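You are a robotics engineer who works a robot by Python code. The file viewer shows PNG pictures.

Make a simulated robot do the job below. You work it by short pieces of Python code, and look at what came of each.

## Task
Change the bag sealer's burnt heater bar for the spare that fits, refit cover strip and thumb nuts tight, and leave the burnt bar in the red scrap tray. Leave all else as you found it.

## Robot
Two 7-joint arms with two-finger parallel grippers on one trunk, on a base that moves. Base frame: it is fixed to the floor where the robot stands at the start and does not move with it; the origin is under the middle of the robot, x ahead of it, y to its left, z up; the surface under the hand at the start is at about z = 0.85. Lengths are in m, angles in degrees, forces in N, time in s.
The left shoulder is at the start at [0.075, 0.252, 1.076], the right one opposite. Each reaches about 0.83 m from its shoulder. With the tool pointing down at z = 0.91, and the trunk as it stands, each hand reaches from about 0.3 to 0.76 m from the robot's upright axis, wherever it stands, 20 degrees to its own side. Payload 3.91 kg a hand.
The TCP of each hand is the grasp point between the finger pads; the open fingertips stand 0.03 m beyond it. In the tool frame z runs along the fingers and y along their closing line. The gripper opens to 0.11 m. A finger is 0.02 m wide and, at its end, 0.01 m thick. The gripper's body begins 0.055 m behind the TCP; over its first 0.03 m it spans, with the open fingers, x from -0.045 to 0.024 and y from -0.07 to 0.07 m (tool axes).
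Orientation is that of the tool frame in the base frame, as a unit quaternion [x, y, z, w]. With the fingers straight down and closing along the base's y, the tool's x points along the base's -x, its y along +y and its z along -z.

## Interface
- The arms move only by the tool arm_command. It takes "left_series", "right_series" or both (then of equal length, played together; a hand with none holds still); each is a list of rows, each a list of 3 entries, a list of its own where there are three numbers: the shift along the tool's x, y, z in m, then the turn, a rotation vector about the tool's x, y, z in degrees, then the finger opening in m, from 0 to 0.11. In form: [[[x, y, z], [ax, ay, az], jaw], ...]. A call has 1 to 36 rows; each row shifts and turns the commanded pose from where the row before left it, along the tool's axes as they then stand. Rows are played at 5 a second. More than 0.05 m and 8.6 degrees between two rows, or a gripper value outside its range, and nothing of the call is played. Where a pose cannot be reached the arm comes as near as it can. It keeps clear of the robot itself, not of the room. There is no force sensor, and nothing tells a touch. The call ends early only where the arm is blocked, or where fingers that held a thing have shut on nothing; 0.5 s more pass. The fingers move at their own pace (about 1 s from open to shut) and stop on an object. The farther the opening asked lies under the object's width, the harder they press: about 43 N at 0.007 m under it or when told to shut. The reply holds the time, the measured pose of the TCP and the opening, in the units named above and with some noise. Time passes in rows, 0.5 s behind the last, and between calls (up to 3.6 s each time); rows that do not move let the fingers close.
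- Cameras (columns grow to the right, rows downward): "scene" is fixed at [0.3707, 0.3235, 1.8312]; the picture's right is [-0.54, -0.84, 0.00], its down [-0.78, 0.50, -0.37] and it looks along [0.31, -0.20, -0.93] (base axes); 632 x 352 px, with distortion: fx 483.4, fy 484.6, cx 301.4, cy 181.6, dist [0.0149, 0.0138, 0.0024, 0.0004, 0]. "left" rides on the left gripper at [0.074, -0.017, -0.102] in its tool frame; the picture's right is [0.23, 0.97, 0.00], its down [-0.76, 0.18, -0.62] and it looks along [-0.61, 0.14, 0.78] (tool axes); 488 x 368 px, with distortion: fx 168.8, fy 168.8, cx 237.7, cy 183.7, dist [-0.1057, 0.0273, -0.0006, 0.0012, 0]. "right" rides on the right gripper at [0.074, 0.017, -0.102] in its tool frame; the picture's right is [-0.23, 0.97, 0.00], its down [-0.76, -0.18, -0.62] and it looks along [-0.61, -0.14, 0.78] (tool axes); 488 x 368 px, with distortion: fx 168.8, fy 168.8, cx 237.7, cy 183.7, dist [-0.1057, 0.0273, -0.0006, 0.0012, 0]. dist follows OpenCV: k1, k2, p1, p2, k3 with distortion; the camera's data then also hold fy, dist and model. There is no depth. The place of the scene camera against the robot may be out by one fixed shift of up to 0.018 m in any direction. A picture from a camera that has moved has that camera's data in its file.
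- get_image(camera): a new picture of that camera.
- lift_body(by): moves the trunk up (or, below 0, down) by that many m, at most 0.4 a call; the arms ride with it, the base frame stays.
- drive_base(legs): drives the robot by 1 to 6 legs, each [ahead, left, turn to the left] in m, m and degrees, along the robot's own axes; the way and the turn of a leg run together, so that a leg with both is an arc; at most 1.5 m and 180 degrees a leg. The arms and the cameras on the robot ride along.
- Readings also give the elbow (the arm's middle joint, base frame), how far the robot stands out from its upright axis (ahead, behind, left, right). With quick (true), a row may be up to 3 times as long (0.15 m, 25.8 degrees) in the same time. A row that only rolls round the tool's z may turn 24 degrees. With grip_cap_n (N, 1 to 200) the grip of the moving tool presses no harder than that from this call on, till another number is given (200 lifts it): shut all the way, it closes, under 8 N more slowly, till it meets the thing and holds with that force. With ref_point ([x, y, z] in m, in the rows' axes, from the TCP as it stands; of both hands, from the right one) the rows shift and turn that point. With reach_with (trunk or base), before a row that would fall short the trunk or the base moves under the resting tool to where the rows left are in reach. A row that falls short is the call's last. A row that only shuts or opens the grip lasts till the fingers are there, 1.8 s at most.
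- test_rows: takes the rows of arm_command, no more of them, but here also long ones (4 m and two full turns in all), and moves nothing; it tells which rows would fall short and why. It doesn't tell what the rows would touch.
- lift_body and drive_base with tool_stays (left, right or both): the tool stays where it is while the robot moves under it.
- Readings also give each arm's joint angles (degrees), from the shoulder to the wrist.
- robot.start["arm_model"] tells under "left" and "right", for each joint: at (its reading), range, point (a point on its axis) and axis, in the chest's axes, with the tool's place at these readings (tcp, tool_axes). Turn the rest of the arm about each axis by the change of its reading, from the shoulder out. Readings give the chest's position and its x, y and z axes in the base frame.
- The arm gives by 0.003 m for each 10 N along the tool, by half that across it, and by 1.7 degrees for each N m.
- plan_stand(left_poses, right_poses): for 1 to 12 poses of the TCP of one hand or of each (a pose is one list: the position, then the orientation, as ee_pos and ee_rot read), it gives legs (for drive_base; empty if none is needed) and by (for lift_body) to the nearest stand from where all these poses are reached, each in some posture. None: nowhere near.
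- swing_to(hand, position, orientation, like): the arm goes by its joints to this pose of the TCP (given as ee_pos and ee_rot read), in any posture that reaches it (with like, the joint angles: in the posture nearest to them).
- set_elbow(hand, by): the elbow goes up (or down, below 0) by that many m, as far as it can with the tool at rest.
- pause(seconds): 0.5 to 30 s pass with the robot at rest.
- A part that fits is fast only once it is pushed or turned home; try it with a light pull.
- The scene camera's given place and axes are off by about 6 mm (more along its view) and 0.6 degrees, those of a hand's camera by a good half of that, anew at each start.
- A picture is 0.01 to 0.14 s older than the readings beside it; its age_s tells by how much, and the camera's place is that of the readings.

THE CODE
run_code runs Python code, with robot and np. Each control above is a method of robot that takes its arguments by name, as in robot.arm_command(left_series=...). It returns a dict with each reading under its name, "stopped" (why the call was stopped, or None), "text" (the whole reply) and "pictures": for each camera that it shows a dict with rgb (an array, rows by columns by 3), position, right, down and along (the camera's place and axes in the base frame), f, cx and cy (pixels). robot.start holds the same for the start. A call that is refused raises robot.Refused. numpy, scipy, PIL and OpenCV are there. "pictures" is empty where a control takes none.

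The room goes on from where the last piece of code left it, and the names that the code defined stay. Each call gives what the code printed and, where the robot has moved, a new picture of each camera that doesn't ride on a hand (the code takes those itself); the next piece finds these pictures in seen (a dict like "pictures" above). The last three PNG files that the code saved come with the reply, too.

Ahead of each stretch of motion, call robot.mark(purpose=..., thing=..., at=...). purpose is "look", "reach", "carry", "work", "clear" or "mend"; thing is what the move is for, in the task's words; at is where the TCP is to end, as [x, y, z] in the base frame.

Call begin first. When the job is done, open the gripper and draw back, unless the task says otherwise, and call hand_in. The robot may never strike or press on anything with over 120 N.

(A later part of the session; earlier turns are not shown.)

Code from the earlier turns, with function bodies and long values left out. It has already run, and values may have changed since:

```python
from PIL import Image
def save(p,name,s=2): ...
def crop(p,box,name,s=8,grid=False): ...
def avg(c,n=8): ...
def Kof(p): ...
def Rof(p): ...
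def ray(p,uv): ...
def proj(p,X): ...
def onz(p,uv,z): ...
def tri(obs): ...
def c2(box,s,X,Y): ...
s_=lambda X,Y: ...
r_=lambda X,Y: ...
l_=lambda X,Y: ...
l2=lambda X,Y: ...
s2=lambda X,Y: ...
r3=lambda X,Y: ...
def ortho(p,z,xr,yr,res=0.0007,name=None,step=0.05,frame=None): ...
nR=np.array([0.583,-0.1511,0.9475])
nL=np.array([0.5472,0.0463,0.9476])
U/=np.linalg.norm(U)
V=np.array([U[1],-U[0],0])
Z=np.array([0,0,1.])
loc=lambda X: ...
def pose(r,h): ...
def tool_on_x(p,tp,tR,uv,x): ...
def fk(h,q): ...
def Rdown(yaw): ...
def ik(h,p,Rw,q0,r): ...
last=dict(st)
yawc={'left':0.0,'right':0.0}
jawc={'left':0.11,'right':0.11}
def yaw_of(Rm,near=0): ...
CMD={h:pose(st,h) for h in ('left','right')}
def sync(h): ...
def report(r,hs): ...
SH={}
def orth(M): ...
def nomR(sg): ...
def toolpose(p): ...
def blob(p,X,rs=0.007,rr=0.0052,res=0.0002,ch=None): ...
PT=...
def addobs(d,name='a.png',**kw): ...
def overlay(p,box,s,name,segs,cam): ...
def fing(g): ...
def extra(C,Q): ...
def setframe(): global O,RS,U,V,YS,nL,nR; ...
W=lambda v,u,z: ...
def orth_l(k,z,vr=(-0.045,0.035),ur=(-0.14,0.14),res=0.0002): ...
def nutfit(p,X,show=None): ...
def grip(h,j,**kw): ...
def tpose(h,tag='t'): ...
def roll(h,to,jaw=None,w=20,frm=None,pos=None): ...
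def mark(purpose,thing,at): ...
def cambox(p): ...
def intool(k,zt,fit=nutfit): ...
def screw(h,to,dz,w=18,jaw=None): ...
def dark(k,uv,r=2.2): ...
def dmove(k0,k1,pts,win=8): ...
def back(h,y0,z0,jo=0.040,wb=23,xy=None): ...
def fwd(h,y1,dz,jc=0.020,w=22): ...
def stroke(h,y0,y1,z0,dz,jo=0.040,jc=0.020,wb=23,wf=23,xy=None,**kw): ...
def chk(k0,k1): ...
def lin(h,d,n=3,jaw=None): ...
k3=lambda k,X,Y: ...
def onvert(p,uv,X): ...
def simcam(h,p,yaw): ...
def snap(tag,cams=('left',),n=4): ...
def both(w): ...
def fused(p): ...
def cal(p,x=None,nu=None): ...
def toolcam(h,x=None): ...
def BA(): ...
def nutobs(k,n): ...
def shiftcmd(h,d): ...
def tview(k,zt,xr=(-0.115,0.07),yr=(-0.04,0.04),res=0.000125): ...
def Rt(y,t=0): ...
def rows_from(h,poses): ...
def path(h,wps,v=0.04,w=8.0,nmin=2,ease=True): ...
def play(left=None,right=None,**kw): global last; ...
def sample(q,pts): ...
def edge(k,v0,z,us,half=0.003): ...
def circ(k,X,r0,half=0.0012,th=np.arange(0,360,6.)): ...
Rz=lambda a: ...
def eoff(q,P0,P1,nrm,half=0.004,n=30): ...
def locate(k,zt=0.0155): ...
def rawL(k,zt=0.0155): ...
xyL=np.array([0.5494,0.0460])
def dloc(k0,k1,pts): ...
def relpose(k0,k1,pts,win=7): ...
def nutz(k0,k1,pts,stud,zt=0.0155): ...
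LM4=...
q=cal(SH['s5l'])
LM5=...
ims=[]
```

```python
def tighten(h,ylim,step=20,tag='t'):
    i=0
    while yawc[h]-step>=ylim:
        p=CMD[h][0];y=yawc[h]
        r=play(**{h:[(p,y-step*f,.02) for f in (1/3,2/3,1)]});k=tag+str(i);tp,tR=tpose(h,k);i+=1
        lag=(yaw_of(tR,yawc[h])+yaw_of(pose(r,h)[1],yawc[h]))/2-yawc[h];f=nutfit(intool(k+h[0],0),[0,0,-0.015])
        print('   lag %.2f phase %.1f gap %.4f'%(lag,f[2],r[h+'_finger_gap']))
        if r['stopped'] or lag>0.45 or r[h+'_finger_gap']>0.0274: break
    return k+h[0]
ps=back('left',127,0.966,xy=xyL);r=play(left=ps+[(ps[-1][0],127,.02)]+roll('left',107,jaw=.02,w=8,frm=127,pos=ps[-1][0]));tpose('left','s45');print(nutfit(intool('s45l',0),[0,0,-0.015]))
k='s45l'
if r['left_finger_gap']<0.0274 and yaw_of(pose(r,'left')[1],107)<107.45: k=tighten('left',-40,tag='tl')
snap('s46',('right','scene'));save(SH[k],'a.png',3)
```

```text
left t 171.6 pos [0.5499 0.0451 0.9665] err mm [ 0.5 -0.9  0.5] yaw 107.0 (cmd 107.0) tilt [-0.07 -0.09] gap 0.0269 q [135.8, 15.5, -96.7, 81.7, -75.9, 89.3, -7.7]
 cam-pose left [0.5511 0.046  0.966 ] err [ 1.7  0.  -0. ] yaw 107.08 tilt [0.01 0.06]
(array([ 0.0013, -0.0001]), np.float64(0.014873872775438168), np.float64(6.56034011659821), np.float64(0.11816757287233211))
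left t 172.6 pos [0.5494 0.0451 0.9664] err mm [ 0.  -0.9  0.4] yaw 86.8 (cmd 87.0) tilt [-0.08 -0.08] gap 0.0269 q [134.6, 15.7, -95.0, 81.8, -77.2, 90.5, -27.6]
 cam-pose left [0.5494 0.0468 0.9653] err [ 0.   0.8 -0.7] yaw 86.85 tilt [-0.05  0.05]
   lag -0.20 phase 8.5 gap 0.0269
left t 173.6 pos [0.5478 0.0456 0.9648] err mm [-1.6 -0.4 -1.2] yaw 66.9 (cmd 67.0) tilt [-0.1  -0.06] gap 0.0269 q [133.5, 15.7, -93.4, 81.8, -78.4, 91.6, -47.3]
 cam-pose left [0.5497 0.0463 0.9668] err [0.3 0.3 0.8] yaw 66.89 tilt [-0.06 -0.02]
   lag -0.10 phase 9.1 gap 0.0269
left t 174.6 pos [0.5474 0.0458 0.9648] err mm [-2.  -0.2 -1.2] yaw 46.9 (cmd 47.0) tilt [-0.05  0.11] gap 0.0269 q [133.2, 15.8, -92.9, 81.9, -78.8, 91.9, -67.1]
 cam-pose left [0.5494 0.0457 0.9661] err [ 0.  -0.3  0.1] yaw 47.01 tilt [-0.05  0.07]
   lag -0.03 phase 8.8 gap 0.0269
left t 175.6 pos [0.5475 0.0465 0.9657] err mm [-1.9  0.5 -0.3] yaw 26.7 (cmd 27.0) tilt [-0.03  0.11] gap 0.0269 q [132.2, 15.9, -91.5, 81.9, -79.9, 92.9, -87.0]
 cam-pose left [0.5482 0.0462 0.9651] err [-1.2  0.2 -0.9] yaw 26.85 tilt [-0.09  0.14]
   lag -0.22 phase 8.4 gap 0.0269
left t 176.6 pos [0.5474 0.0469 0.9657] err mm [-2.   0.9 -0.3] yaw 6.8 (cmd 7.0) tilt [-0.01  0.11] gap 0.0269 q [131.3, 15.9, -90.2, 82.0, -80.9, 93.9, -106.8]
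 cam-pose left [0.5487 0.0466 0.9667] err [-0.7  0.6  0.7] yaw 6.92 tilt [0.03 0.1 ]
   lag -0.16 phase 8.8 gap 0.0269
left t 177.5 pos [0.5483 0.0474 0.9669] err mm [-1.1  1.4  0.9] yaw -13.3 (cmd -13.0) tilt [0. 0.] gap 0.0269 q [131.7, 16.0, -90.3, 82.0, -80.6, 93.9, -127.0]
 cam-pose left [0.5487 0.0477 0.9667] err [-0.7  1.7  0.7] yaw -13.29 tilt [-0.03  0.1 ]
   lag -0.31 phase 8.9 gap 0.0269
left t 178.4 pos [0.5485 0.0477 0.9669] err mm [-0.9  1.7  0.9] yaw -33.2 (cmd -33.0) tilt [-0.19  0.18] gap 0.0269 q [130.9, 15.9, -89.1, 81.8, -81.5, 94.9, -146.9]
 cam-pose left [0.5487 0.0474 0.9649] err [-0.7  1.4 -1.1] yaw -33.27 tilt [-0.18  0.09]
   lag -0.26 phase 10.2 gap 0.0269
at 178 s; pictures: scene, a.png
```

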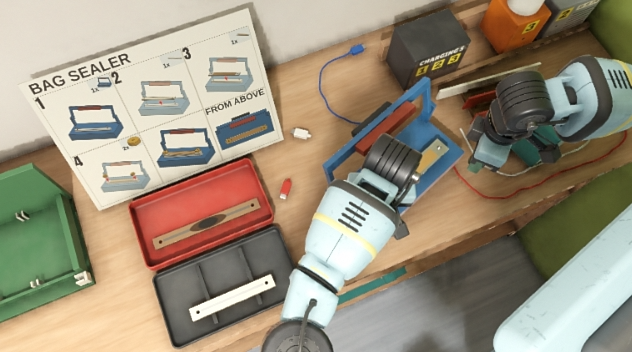

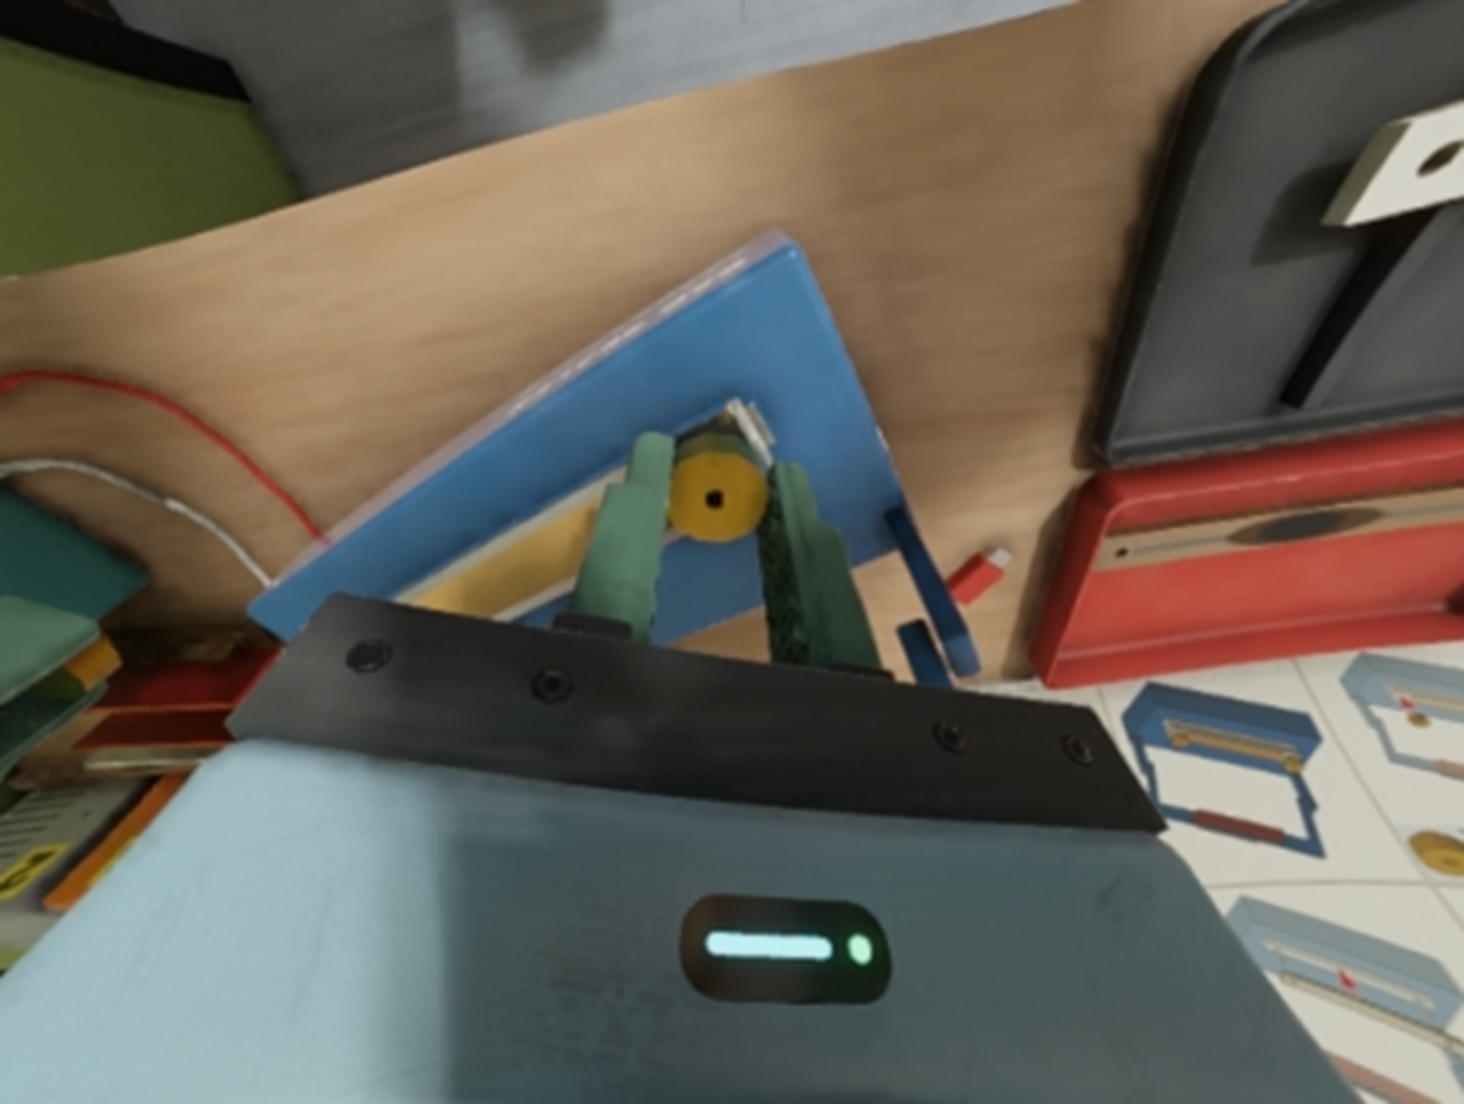

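```python
print(k);nutz('s39l',k,LM4,nL)
for kk in ('s3l','s4l','s41l','s43l',k): nutz('s43l',kk,LM4,nL)
k=tighten('left',-54,tag='tm')
```

```text
tl6l
tl6l cam [ 477.72   72.09 1070.4 ] nut z 951.60 res 0.18 r 14.83 ph 10.0 [ 1.55 -0.05] yaw -33.31
s3l cam [ 478.93   72.73 1069.19] nut z 950.86 res 0.14 r 14.91 ph 0.6 [0.89 0.4 ] yaw -34.96
s4l cam [ 478.94   72.93 1070.11] nut z 950.71 res 0.09 r 14.74 ph 29.3 [0.33 0.03] yaw -34.93
s41l cam [ 479.6    73.46 1069.42] nut z 951.84 res 0.11 r 14.89 ph 21.0 [0.58 0.16] yaw -35.40
s43l cam [ 479.28   72.83 1068.72] nut z 951.27 res 0.00 r 14.85 ph 11.7 [0.51 0.15] yaw -35.00
tl6l cam [ 477.75   71.95 1070.03] nut z 950.80 res 0.12 r 14.83 ph 10.0 [ 1.55 -0.05] yaw -33.28
left t 179.3 pos [0.5482 0.0459 0.965 ] err mm [-1.2 -0.1 -1. ] yaw -52.6 (cmd -53.0) tilt [-0.15  0.2 ] gap 0.0269 q [130.1, 16.0, -88.0, 82.0, -82.4, 95.6, -166.2]
 cam-pose left [0.5491 0.0487 0.9655] err [-0.3  2.7 -0.5] yaw -52.62 tilt [-0.09  0.17]
   lag 0.40 phase 9.8 gap 0.0269
at 179 s; pictures: scene
```

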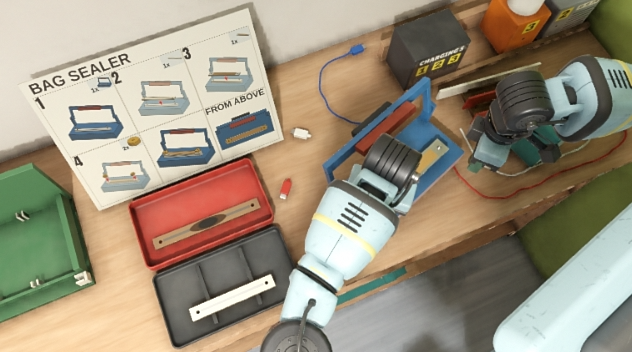

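```python
def step(h,d,tag,n=3):
    p=CMD[h][0];y=yawc[h]
    r=play(**{h:[(p,y-d*(i+1)/n,.02) for i in range(n)]});return state(h,tag)
def state(h,tag):
    tp,tR=tpose(h,tag);r=last
    lag=(yaw_of(tR,yawc[h])+yaw_of(pose(r,h)[1],yawc[h]))/2-yawc[h];f=nutfit(intool(tag+h[0],0),[0,0,-0.015])
    snap(tag,('scene',));e=edge(tag+'s',0.103,1.042,np.linspace(0.06,0.13,20),0.006) if h=='right' else edge(tag+'s',-0.0393,0.907,np.linspace(-0.14,-0.06,20),0.006)
    print('   lag %.2f phase %.1f gap %.4f'%(lag,f[2],r[h+'_finger_gap']),'sealer edge',e);return lag
print(edge('s0s',-0.0393,0.907,np.linspace(-0.14,-0.06,20),0.006))
ps=back('left',38,0.966,xy=xyL);r=play(left=ps+[(ps[-1][0],38,.02)]);state('left','s47')
step('left',12,'s48')
```

```text
[-40.5095 -43.8025]
left t 182.4 pos [0.5474 0.0472 0.9655] err mm [-2.   1.2 -0.5] yaw 38.1 (cmd 38.0) tilt [0.18 0.18] gap 0.0269 q [132.1, 15.7, -91.8, 81.7, -80.1, 92.8, -76.0]
 cam-pose left [0.5508 0.0476 0.9661] err [1.4 1.6 0.1] yaw 38.06 tilt [0.08 0.18]
   lag 0.07 phase 9.3 gap 0.0269 sealer edge [-40.8931 -44.6385]
left t 183.4 pos [0.5474 0.0473 0.9655] err mm [-2.   1.3 -0.5] yaw 26.5 (cmd 26.0) tilt [-0.11 -0.03] gap 0.0269 q [131.5, 15.9, -90.9, 81.7, -80.5, 93.3, -87.5]
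 cam-pose left [0.5495 0.0474 0.9664] err [0.1 1.4 0.4] yaw 26.54 tilt [-0.11  0.06]
   lag 0.51 phase 10.8 gap 0.0269 sealer edge [-40.744  -43.7844]
at 183 s; pictures: scene
```

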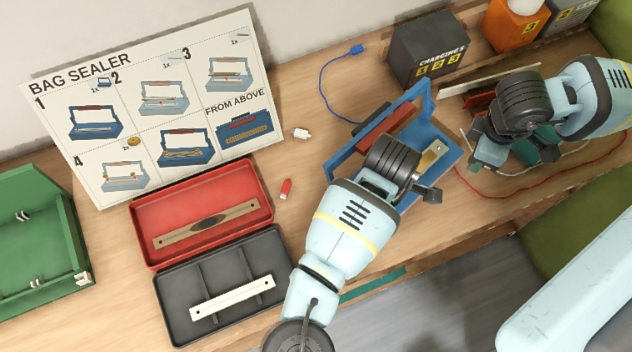

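```python
step('left',15,'s49')
```

```text
left t 184.3 pos [0.5473 0.0472 0.9655] err mm [-2.1  1.2 -0.5] yaw 12.1 (cmd 11.0) tilt [-0.13  0.1 ] gap 0.0274 q [132.4, 15.9, -91.2, 81.7, -79.8, 93.3, -101.9]
 cam-pose left [0.5493 0.0468 0.9664] err [-0.1  0.8  0.4] yaw 12.08 tilt [-0.12  0.05]
   lag 1.07 phase 11.5 gap 0.0274 sealer edge [-40.7602 -43.5732]
at 184 s; pictures: scene
```

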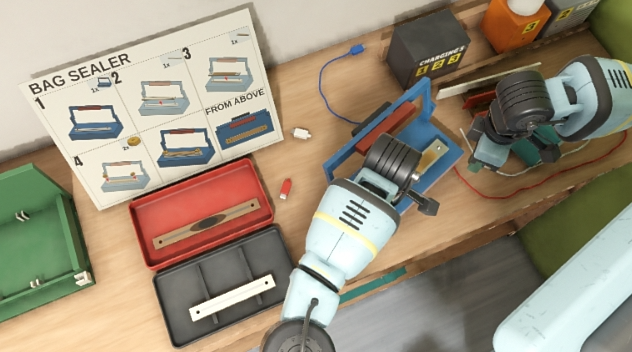

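```python
step('left',12,'s50')
ims=[]
for k in ('s47l','s48l','s49l','s50l'):
    p=intool(k,0);ims.append(ortho(p,-0.0145,(-0.025,0.025),(-0.02,0.02),0.0001))
Image.fromarray(np.hstack(ims)).save('a.png')
```

```text
left t 185.3 pos [0.5474 0.0472 0.9655] err mm [-2.   1.2 -0.5] yaw -0.3 (cmd -1.0) tilt [0.11 0.11] gap 0.0284 q [131.9, 15.9, -90.4, 81.9, -80.6, 93.8, -114.1]
 cam-pose left [0.5509 0.0461 0.9673] err [1.5 0.1 1.3] yaw -0.19 tilt [ 0.1  -0.04]
   lag 0.73 phase 22.2 gap 0.0284 sealer edge [-40.7534 -43.1399]
at 185 s; pictures: scene, a.png
```

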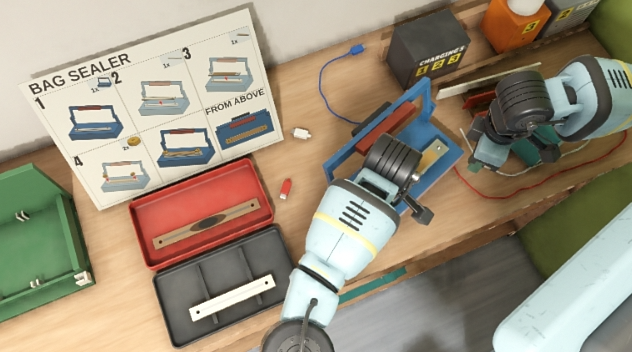

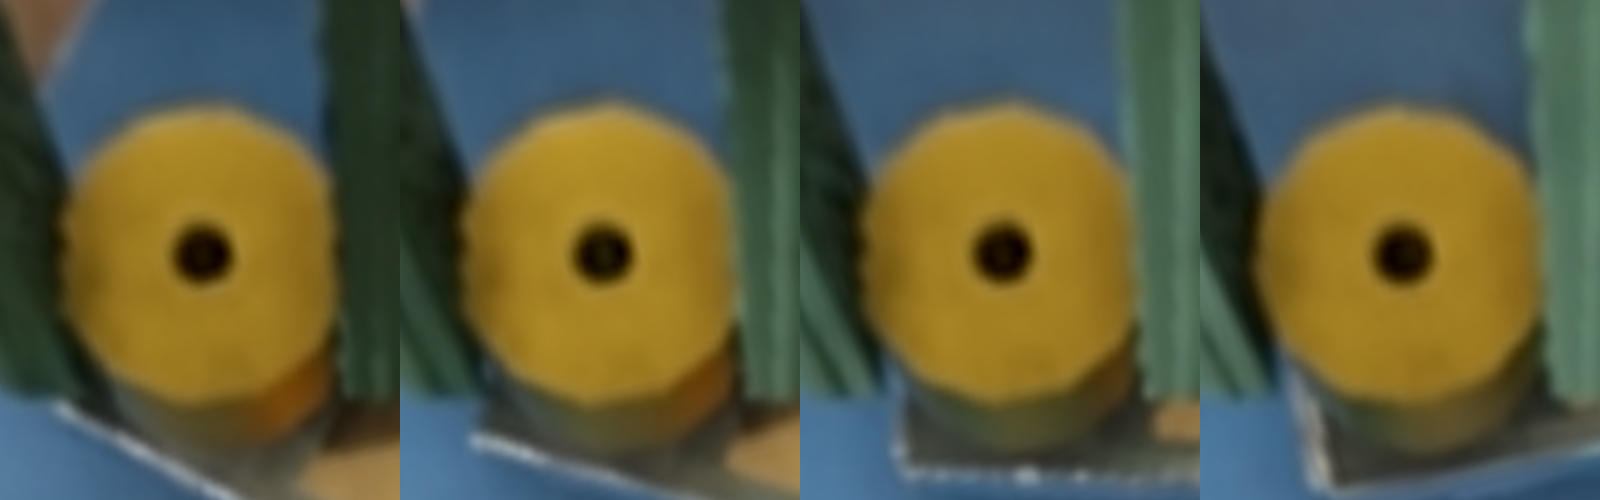

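```python
p0=CMD['left'][0].copy();endL=np.array([0.49,0.18,1.09])
mark('clear','left thumb nut',endL)
r=play(left=[(p0,yawc['left'],0.048)])
hR=np.array([0.5848,-0.1505,0.9825])
mark('carry','right thumb nut',np.r_[hR[:2],0.9705])
pl=path('left',[(p0+Z*0.03,-1,.055),(np.array([0.52,0.10,1.055]),-3,.075),(endL,-5,.09)],v=0.03)
pr=path('right',[(hR+[-0.012,-0.004,0.01],32.5,.02),(hR,32.5,.02)],v=0.012)
r=play(left=pl,right=pr)
tpose('right','s51');tpose('left','s51');snap('s51',('scene',))
q=cal(SH['s17r'])
LMR=np.array([onz(q,c2((0,0),3,*uv),z) for uv,z in (((570,280),.907),((1366,436),.907),((436,360),.861),((642,257),.86),((232,53),.86),((372,335),.90),((352,417),.90),((428,527),.90),((400,575),.92),((512,600),.87),((568,552),.907),((1172,625),.907),((291,472),.91))])
for k in ('s17r','s181r','s182r','s183r','s184r','s19r','s51r'):
    c,e=relpose('s17r',k,LMR) if k!='s17r' else (cal(SH[k]),0)
    f=nutfit(intool(k,0),[0,0,-0.0155]);sc=0.01472/f[1];t=toolcam('right');X=np.array([-f[0][0],f[0][1],0.0155]);Xc=(X-t['position'])@Rof(t)*sc
    print(k,(loc(c['position']+Rof(c)@Xc)*1000).round(2),round(e,2),round(f[1]*1000,2))
locate('s17r');locate('s51r')
Image.fromarray(np.hstack([overlay(SH[k],(170,65,320,200),6,None,[],None) for k in ('s19r','s51r')])).save('a.png');crop(SH['s51l'],(0,80,220,190),'b.png',7)
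```

```text
left t 186.0 pos [0.5472 0.0467 0.9656] err mm [-2.2  0.7 -0.4] yaw -1.3 (cmd -1.0) tilt [0.23 0.11] gap 0.0476 q [131.8, 15.9, -90.3, 81.9, -80.7, 93.8, -115.0]
left t 188.2 pos [0.4906 0.18   1.0921] err mm [0.6 0.  2.1] yaw -5.0 (cmd -5.0) tilt [0.01 0.11] gap 0.0897 q [145.5, 37.3, -86.8, 97.0, -68.2, 104.9, -121.8]
right t 188.2 pos [ 0.5841 -0.151   0.9822] err mm [-0.7 -0.5 -0.3] yaw 32.5 (cmd 32.5) tilt [ 0.03 -0.11] gap 0.0268 q [133.2, 27.3, -91.6, 80.4, -80.4, 95.5, -159.2]
 cam-pose right [ 0.5841 -0.152   0.9806] err [-0.7 -1.5 -1.9] yaw 32.58 tilt [ 0.15 -0.12]
 cam-pose left [0.4911 0.1801 1.0909] err [1.1 0.1 0.9] yaw -4.89 tilt [-0.02  0.07]
s17r [  -0.13 -100.31  951.32] 0 14.68
s181r [  -0.05 -100.4   952.03] 0.12 14.5
s182r [  -0.39 -100.43  953.41] 0.08 14.53
s183r [  -0.12 -100.29  953.54] 0.12 14.33
s184r [   0.29 -100.17  955.23] 0.15 14.3
s19r [  -0.02 -100.22  960.15] 0.27 14.36
s51r [  -0.42 -101.62  964.39] 0.26 14.72
s17r tcp [   1.14 -100.23  967.35] nut [   0.49 -100.74  951.84] r 14.68 ph 7.5 corr [ 0.9 -0.2  0.2]
s51r tcp [  -0.12 -101.07  980.99] nut [  -0.2  -101.47  965.49] r 14.72 ph 9.6 corr [ 0.8 -0.  -0.8]
at 188 s; pictures: scene, a.png, b.png
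```

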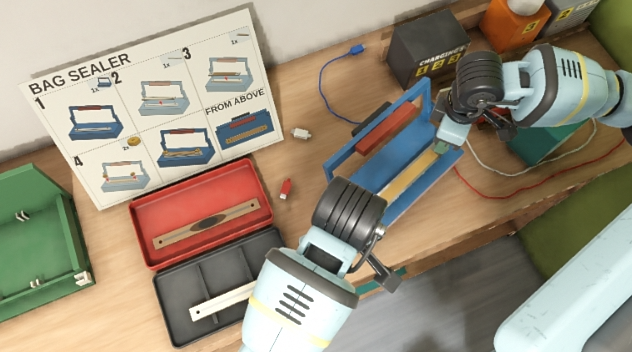

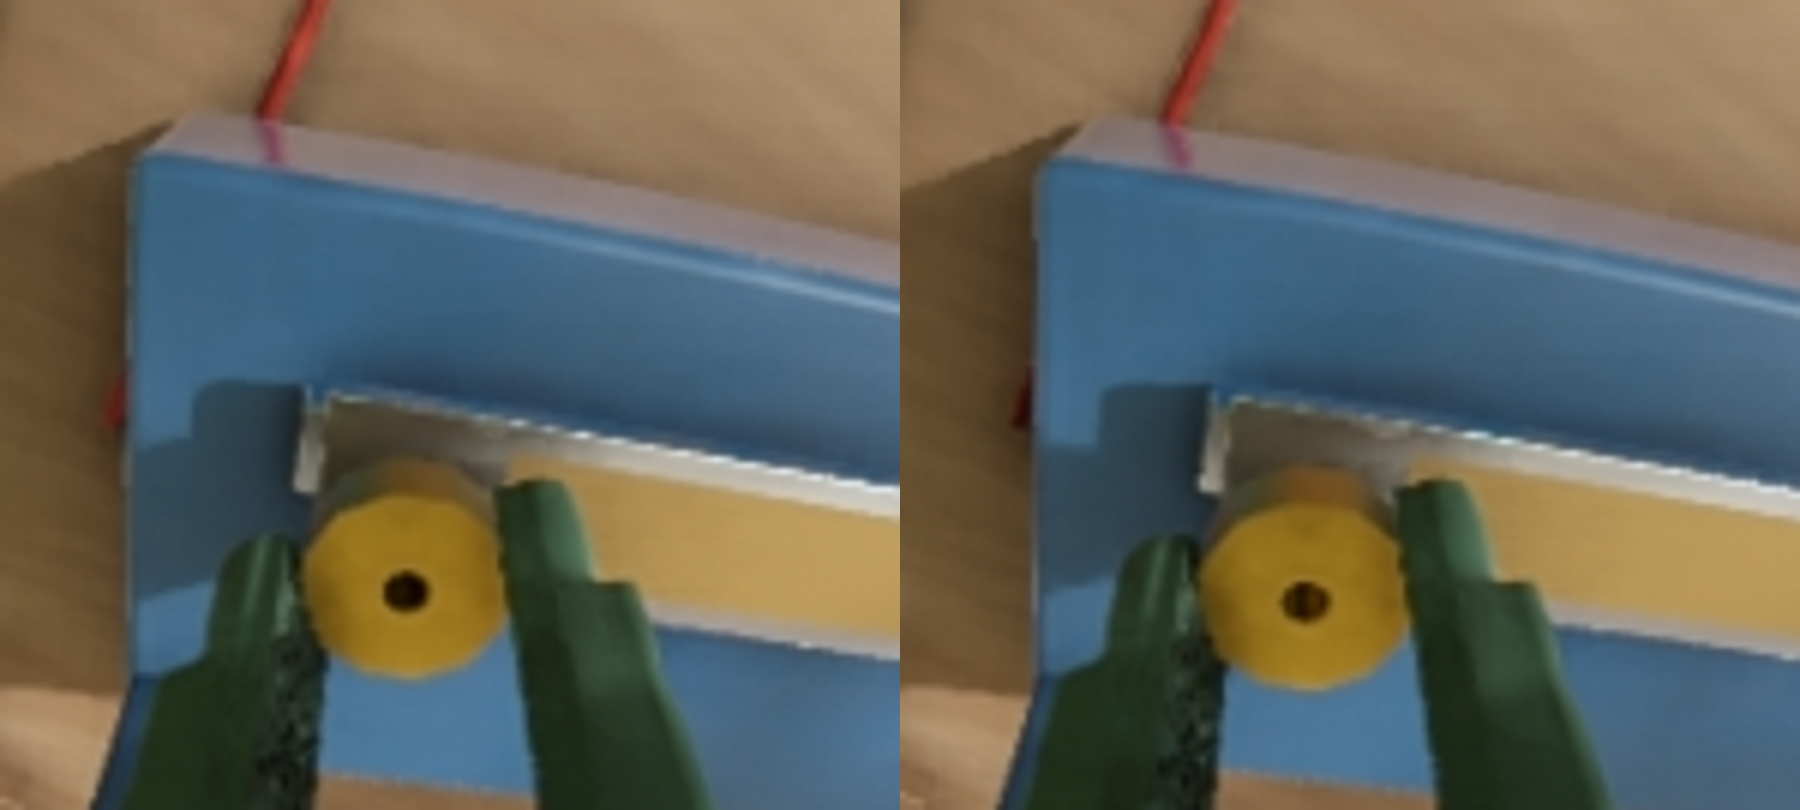

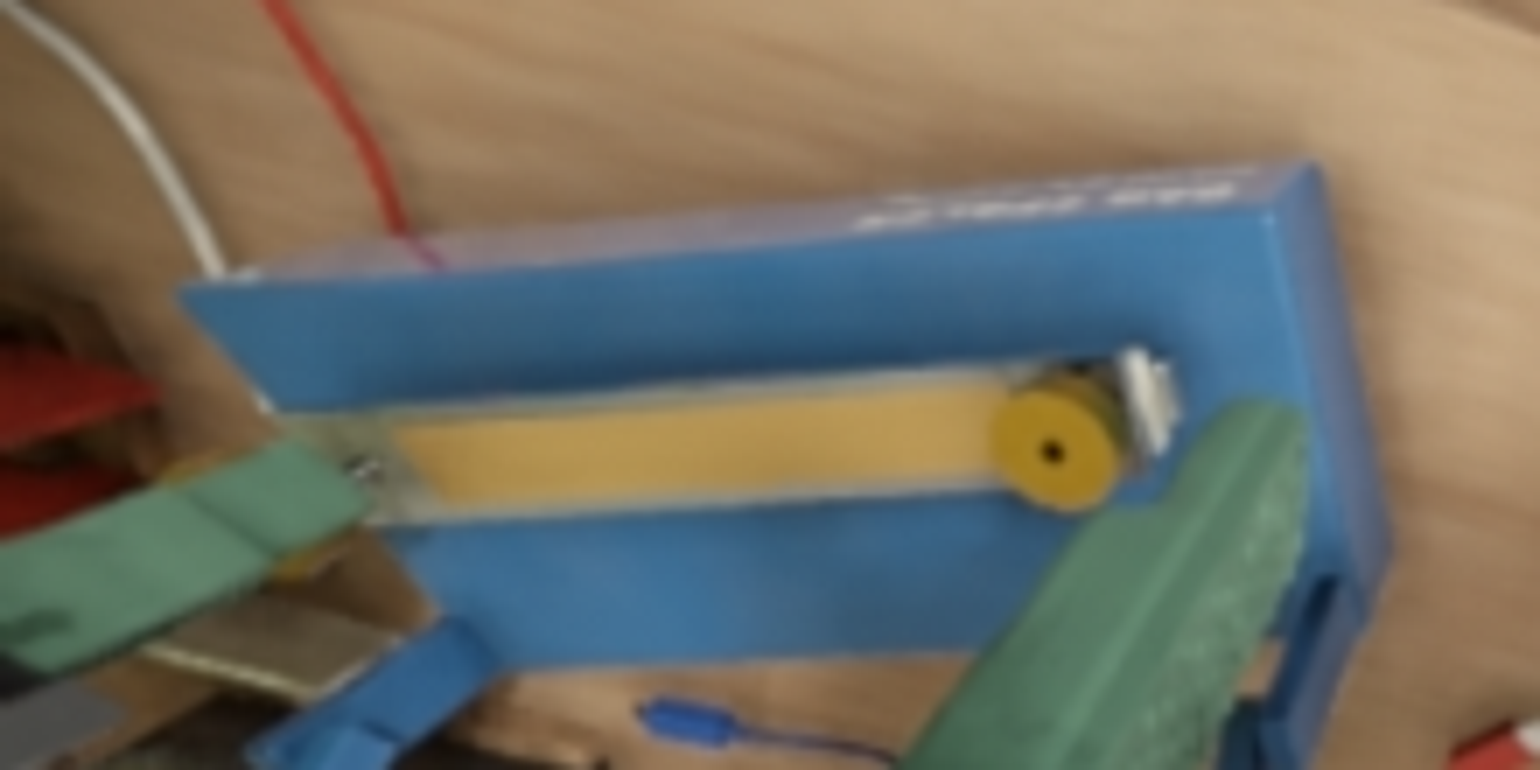

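```python
shiftcmd('right',-U*0.001-V*0.0003-Z*0.0018)
p1=CMD['right'][0]+U*0.0011+V*0.00035;xyR=p1[:2].copy();print(p1)
r=play(right=[(np.r_[p1[:2],z],32.5,.02) for z in (0.9803,0.9785,0.976,0.9735,0.971,0.9692)])
tpose('right','s52')
for k in ('s17r','s181r','s182r','s183r','s52r'): nutz('s17r',k,LMR,nR)
```

```text
[ 0.5848 -0.1504  0.9807]
right t 189.6 pos [ 0.5843 -0.1495  0.9703] err mm [-0.5  0.9  1.1] yaw 32.5 (cmd 32.5) tilt [ 0.03 -0.11] gap 0.0268 q [132.2, 27.3, -91.9, 80.8, -81.2, 94.5, -158.9]
 cam-pose right [ 0.5861 -0.149   0.9697] err [1.3 1.3 0.5] yaw 32.52 tilt [ 0.16 -0.16]
s17r cam [ 515.58 -175.85 1067.74] nut z 951.03 res 0.00 r 14.68 ph 7.5 [-0.83 -0.24] yaw 32.58
s181r cam [ 515.32 -176.27 1069.86] nut z 951.84 res 0.12 r 14.50 ph 20.6 [-1.27 -0.07] yaw 32.77
s182r cam [ 515.48 -175.82 1071.03] nut z 952.68 res 0.08 r 14.53 ph 6.4 [-1.67 -0.06] yaw 32.55
s183r cam [ 515.55 -175.28 1072.65] nut z 953.27 res 0.12 r 14.33 ph 21.6 [-2.93  0.07] yaw 32.52
s52r cam [ 515.36 -175.39 1070.56] nut z 953.47 res 0.11 r 14.71 ph 10.1 [-0.29 -0.28] yaw 32.55
at 190 s; pictures: scene
```

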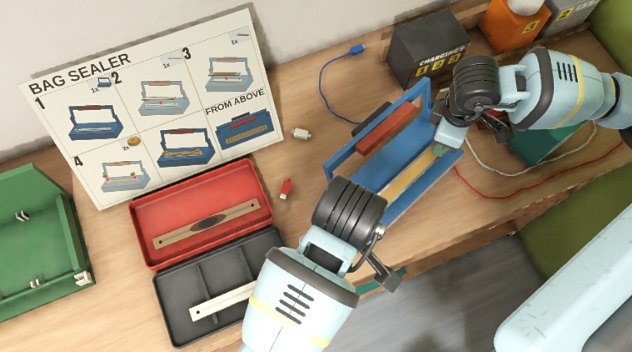

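```python
mark('work','right thumb nut',np.r_[xyR,0.9665])
r=play(right=screw('right',-282.5,-0.001,w=18));tpose('right','s53')
r=stroke('right',32.5,-282.5,0.969,-0.0012,xy=xyR);tpose('right','s54')
ps=back('right',32.5,0.968,xy=xyR);r=play(right=ps+[(ps[-1][0],32.5,.02)]);tpose('right','s55');nutz('s17r','s55r',LMR,nR)
```

```text
right t 193.8 pos [ 0.5844 -0.1487  0.9695] err mm [-0.4  1.7  1.3] yaw -282.7 (cmd -282.5) tilt [0.18 0.14] gap 0.0268 q [147.3, 24.0, -116.4, 80.9, -64.1, 79.7, 151.8]
 cam-pose right [ 0.583  -0.1502  0.9692] err [-1.8  0.2  1. ] yaw -282.70 tilt [0.2  0.16]
right t 201.5 pos [ 0.5833 -0.1501  0.9701] err mm [-1.5  0.3  2.3] yaw -282.8 (cmd -282.5) tilt [0.18 0.14] gap 0.0268 q [147.4, 23.8, -116.6, 80.8, -63.9, 79.8, 151.8]
 cam-pose right [ 0.5845 -0.1501  0.9676] err [-0.3  0.3 -0.2] yaw -282.80 tilt [-0.02 -0.12]
right t 205.8 pos [ 0.5854 -0.1499  0.9692] err mm [0.6 0.5 1.2] yaw 32.8 (cmd 32.5) tilt [0. 0.] gap 0.0271 q [132.2, 27.4, -92.2, 80.8, -81.0, 94.2, -159.3]
 cam-pose right [ 0.5844 -0.15    0.9691] err [-0.5  0.4  1.1] yaw 32.82 tilt [0.03 0.06]
s55r cam [ 515.72 -176.21 1070.02] nut z 952.18 res 0.12 r 14.63 ph 7.1 [-0.68 -0.15] yaw 32.86
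at 206 s; pictures: scene
```

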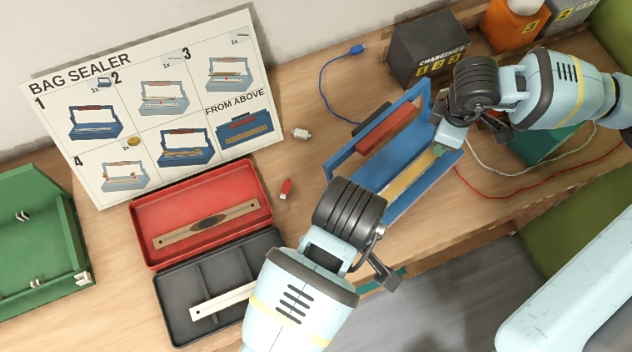

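```python
shiftcmd('right',[0,0,0.001])
r=play(right=screw('right',-282.5,-0.001,w=23))
r=stroke('right',32.5,-282.5,0.9677,-0.001,xy=xyR);tpose('right','s56')
ps=back('right',32.5,0.9668,xy=xyR);r=play(right=ps+[(ps[-1][0],32.5,.02)]);tpose('right','s57');nutz('s17r','s57r',LMR,nR)
```

```text
right t 209.2 pos [ 0.5858 -0.1496  0.9693] err mm [1.  0.8 1.3] yaw -282.5 (cmd -282.5) tilt [-0.07  0.09] gap 0.0269 q [147.2, 24.0, -116.5, 80.8, -63.9, 79.7, 151.6]
right t 216.8 pos [ 0.5845 -0.1502  0.9663] err mm [-0.3  0.2 -0.4] yaw -282.7 (cmd -282.5) tilt [0.11 0.23] gap 0.0269 q [146.5, 24.2, -115.8, 81.0, -64.7, 79.8, 152.1]
 cam-pose right [ 0.5854 -0.1479  0.9639] err [ 0.5  2.5 -2.8] yaw -282.81 tilt [0.05 0.26]
right t 221.9 pos [ 0.5851 -0.1513  0.9669] err mm [ 0.3 -0.9  0.1] yaw 32.6 (cmd 32.5) tilt [0. 0.] gap 0.0269 q [131.5, 27.4, -91.9, 80.8, -81.6, 94.1, -159.0]
 cam-pose right [ 0.5847 -0.1489  0.9652] err [-0.1  1.5 -1.6] yaw 32.64 tilt [0.07 0.13]
s57r cam [ 515.62 -175.79 1067.01] nut z 950.33 res 0.10 r 14.74 ph 6.9 [-0.55 -0.3 ] yaw 32.68
at 222 s; pictures: scene
```

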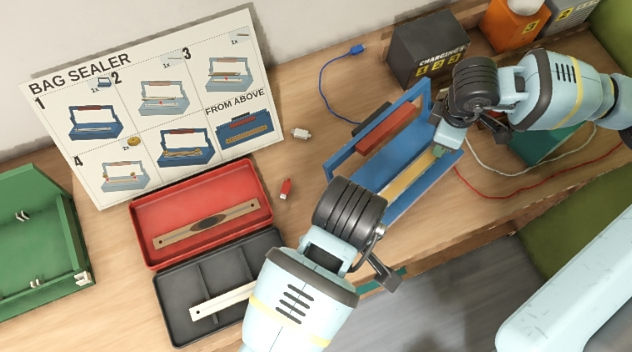

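```python
r=play(right=screw('right',32.5-180,-0.0005,w=15));lag=state('right','s58')
i=0
while last['right_finger_gap']<0.0278 and yawc['right']>-262 and not last['stopped']:
    lag=step('right',25 if lag<0.35 else 15,'s59%d'%i,n=4);i+=1
ims=[]
for k in ['s58r']+['s59%dr'%j for j in range(i)]:
    p=intool(k,0);ims.append(ortho(p,-0.0155,(-0.025,0.025),(-0.02,0.02),0.000125))
Image.fromarray(np.hstack(ims)).save('a.png')
```

```text
right t 224.9 pos [ 0.5838 -0.1506  0.9669] err mm [-1.  -0.2  0.6] yaw -147.4 (cmd -147.5) tilt [-0.19 -0.17] gap 0.0269 q [137.9, 26.7, -101.8, 80.9, -74.8, 88.6, 19.7]
 cam-pose right [ 0.5832 -0.1507  0.9649] err [-1.7 -0.3 -1.4] yaw -147.40 tilt [-0.24 -0.21]
   lag 0.12 phase 6.1 gap 0.0269 sealer edge [103.1091 103.5427]
right t 226.0 pos [ 0.5839 -0.1501  0.9668] err mm [-0.9  0.3  0.5] yaw -171.5 (cmd -172.5) tilt [-0.33 -0.14] gap 0.0269 q [139.3, 26.4, -104.3, 80.9, -73.0, 87.1, 43.5]
 cam-pose right [ 0.5829 -0.15    0.9661] err [-1.9  0.4 -0.2] yaw -171.57 tilt [-0.39 -0.08]
   lag 0.96 phase 8.3 gap 0.0269 sealer edge [103.1948 103.5209]
right t 227.1 pos [ 0.5836 -0.1495  0.9661] err mm [-1.2  0.9 -0.2] yaw -186.0 (cmd -187.5) tilt [-0.34  0.02] gap 0.0269 q [139.8, 26.3, -105.0, 80.8, -72.4, 86.6, 57.7]
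 cam-pose right [ 0.5836 -0.151   0.9645] err [-1.3 -0.6 -1.8] yaw -186.07 tilt [-0.3  -0.06]
   lag 1.49 phase 8.8 gap 0.0269 sealer edge [103.1564 103.5153]
right t 228.3 pos [ 0.5846 -0.1511  0.9663] err mm [-0.2 -0.7  0. ] yaw -201.5 (cmd -202.5) tilt [-0.25 -0.07] gap 0.0284 q [141.5, 25.8, -107.4, 80.5, -70.7, 85.2, 72.6]
 cam-pose right [ 0.5853 -0.1506  0.9657] err [ 0.5 -0.3 -0.6] yaw -201.52 tilt [-0.21 -0.01]
   lag 1.01 phase 20.0 gap 0.0284 sealer edge [103.1237 103.5405]
at 228 s; pictures: scene, a.png
```

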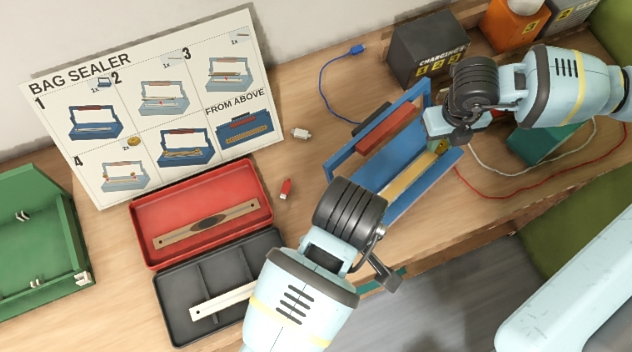

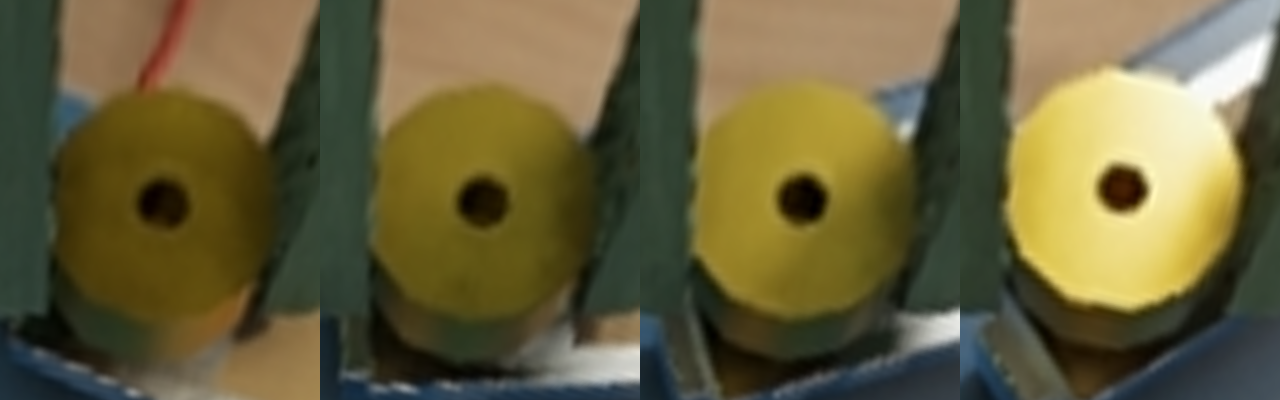

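```python
p0=CMD['right'][0].copy();y=yawc['right'];endR=np.array([0.48,-0.21,1.10])
mark('clear','right thumb nut',endR)
jawc['right']=0.048
r=play(right=[(p0,y,0.048)]+path('right',[(p0+Z*0.035,y,.05),(np.array([0.54,-0.175,1.06]),y,.07),(endR,y,.09)],v=0.03))
snap('s60',('scene','left','right'),8)
Image.fromarray(np.vstack([overlay(SH[k],(0,0,632,352),2,None,[],None) for k in ('s0s','s60s')])).save('a.png')
Image.fromarray(np.vstack([orth_l(k,0.951) for k in ('s0l','s15l','s60l')]+[orth_l('s60s',0.951)])).save('b.png')
save(SH['s60l'],'c.png',3)
for n in ('nL','nR','sR','sL'):
    print(n,[blob(cal(SH[k]),PT[n])[0].round(2) for k in (('s0s' if n[0]=='n' else 's1s'),'s60s' if n[0]=='n' else 's50s')])
for n in ('nL','nR'): print(n,onvert(cal(SH['s60l']),blob(cal(SH['s60l']),PT[n])[0],PT[n]))
```

```text
right t 230.9 pos [ 0.4783 -0.2094  1.1013] err mm [-1.7  0.6  1.3] yaw -202.6 (cmd -202.5) tilt [0.02 0.11] gap 0.0886 q [158.0, 41.2, -101.6, 99.3, -61.1, 98.4, 80.0]
nL [array([371.81, 207.85]), array([374.11, 201.12])]
nR [array([440.68, 143.74]), array([440.73, 143.72])]
sR [array([265.99, 282.31]), array([265.99, 282.31])]
sL [array([197.62, 311.84]), array([197.55, 311.79])]
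nL [0.5492 0.0464 0.951 ]
nR [ 0.5844 -0.1504  0.9509]
at 231 s; pictures: scene, a.png, b.png, c.png
```

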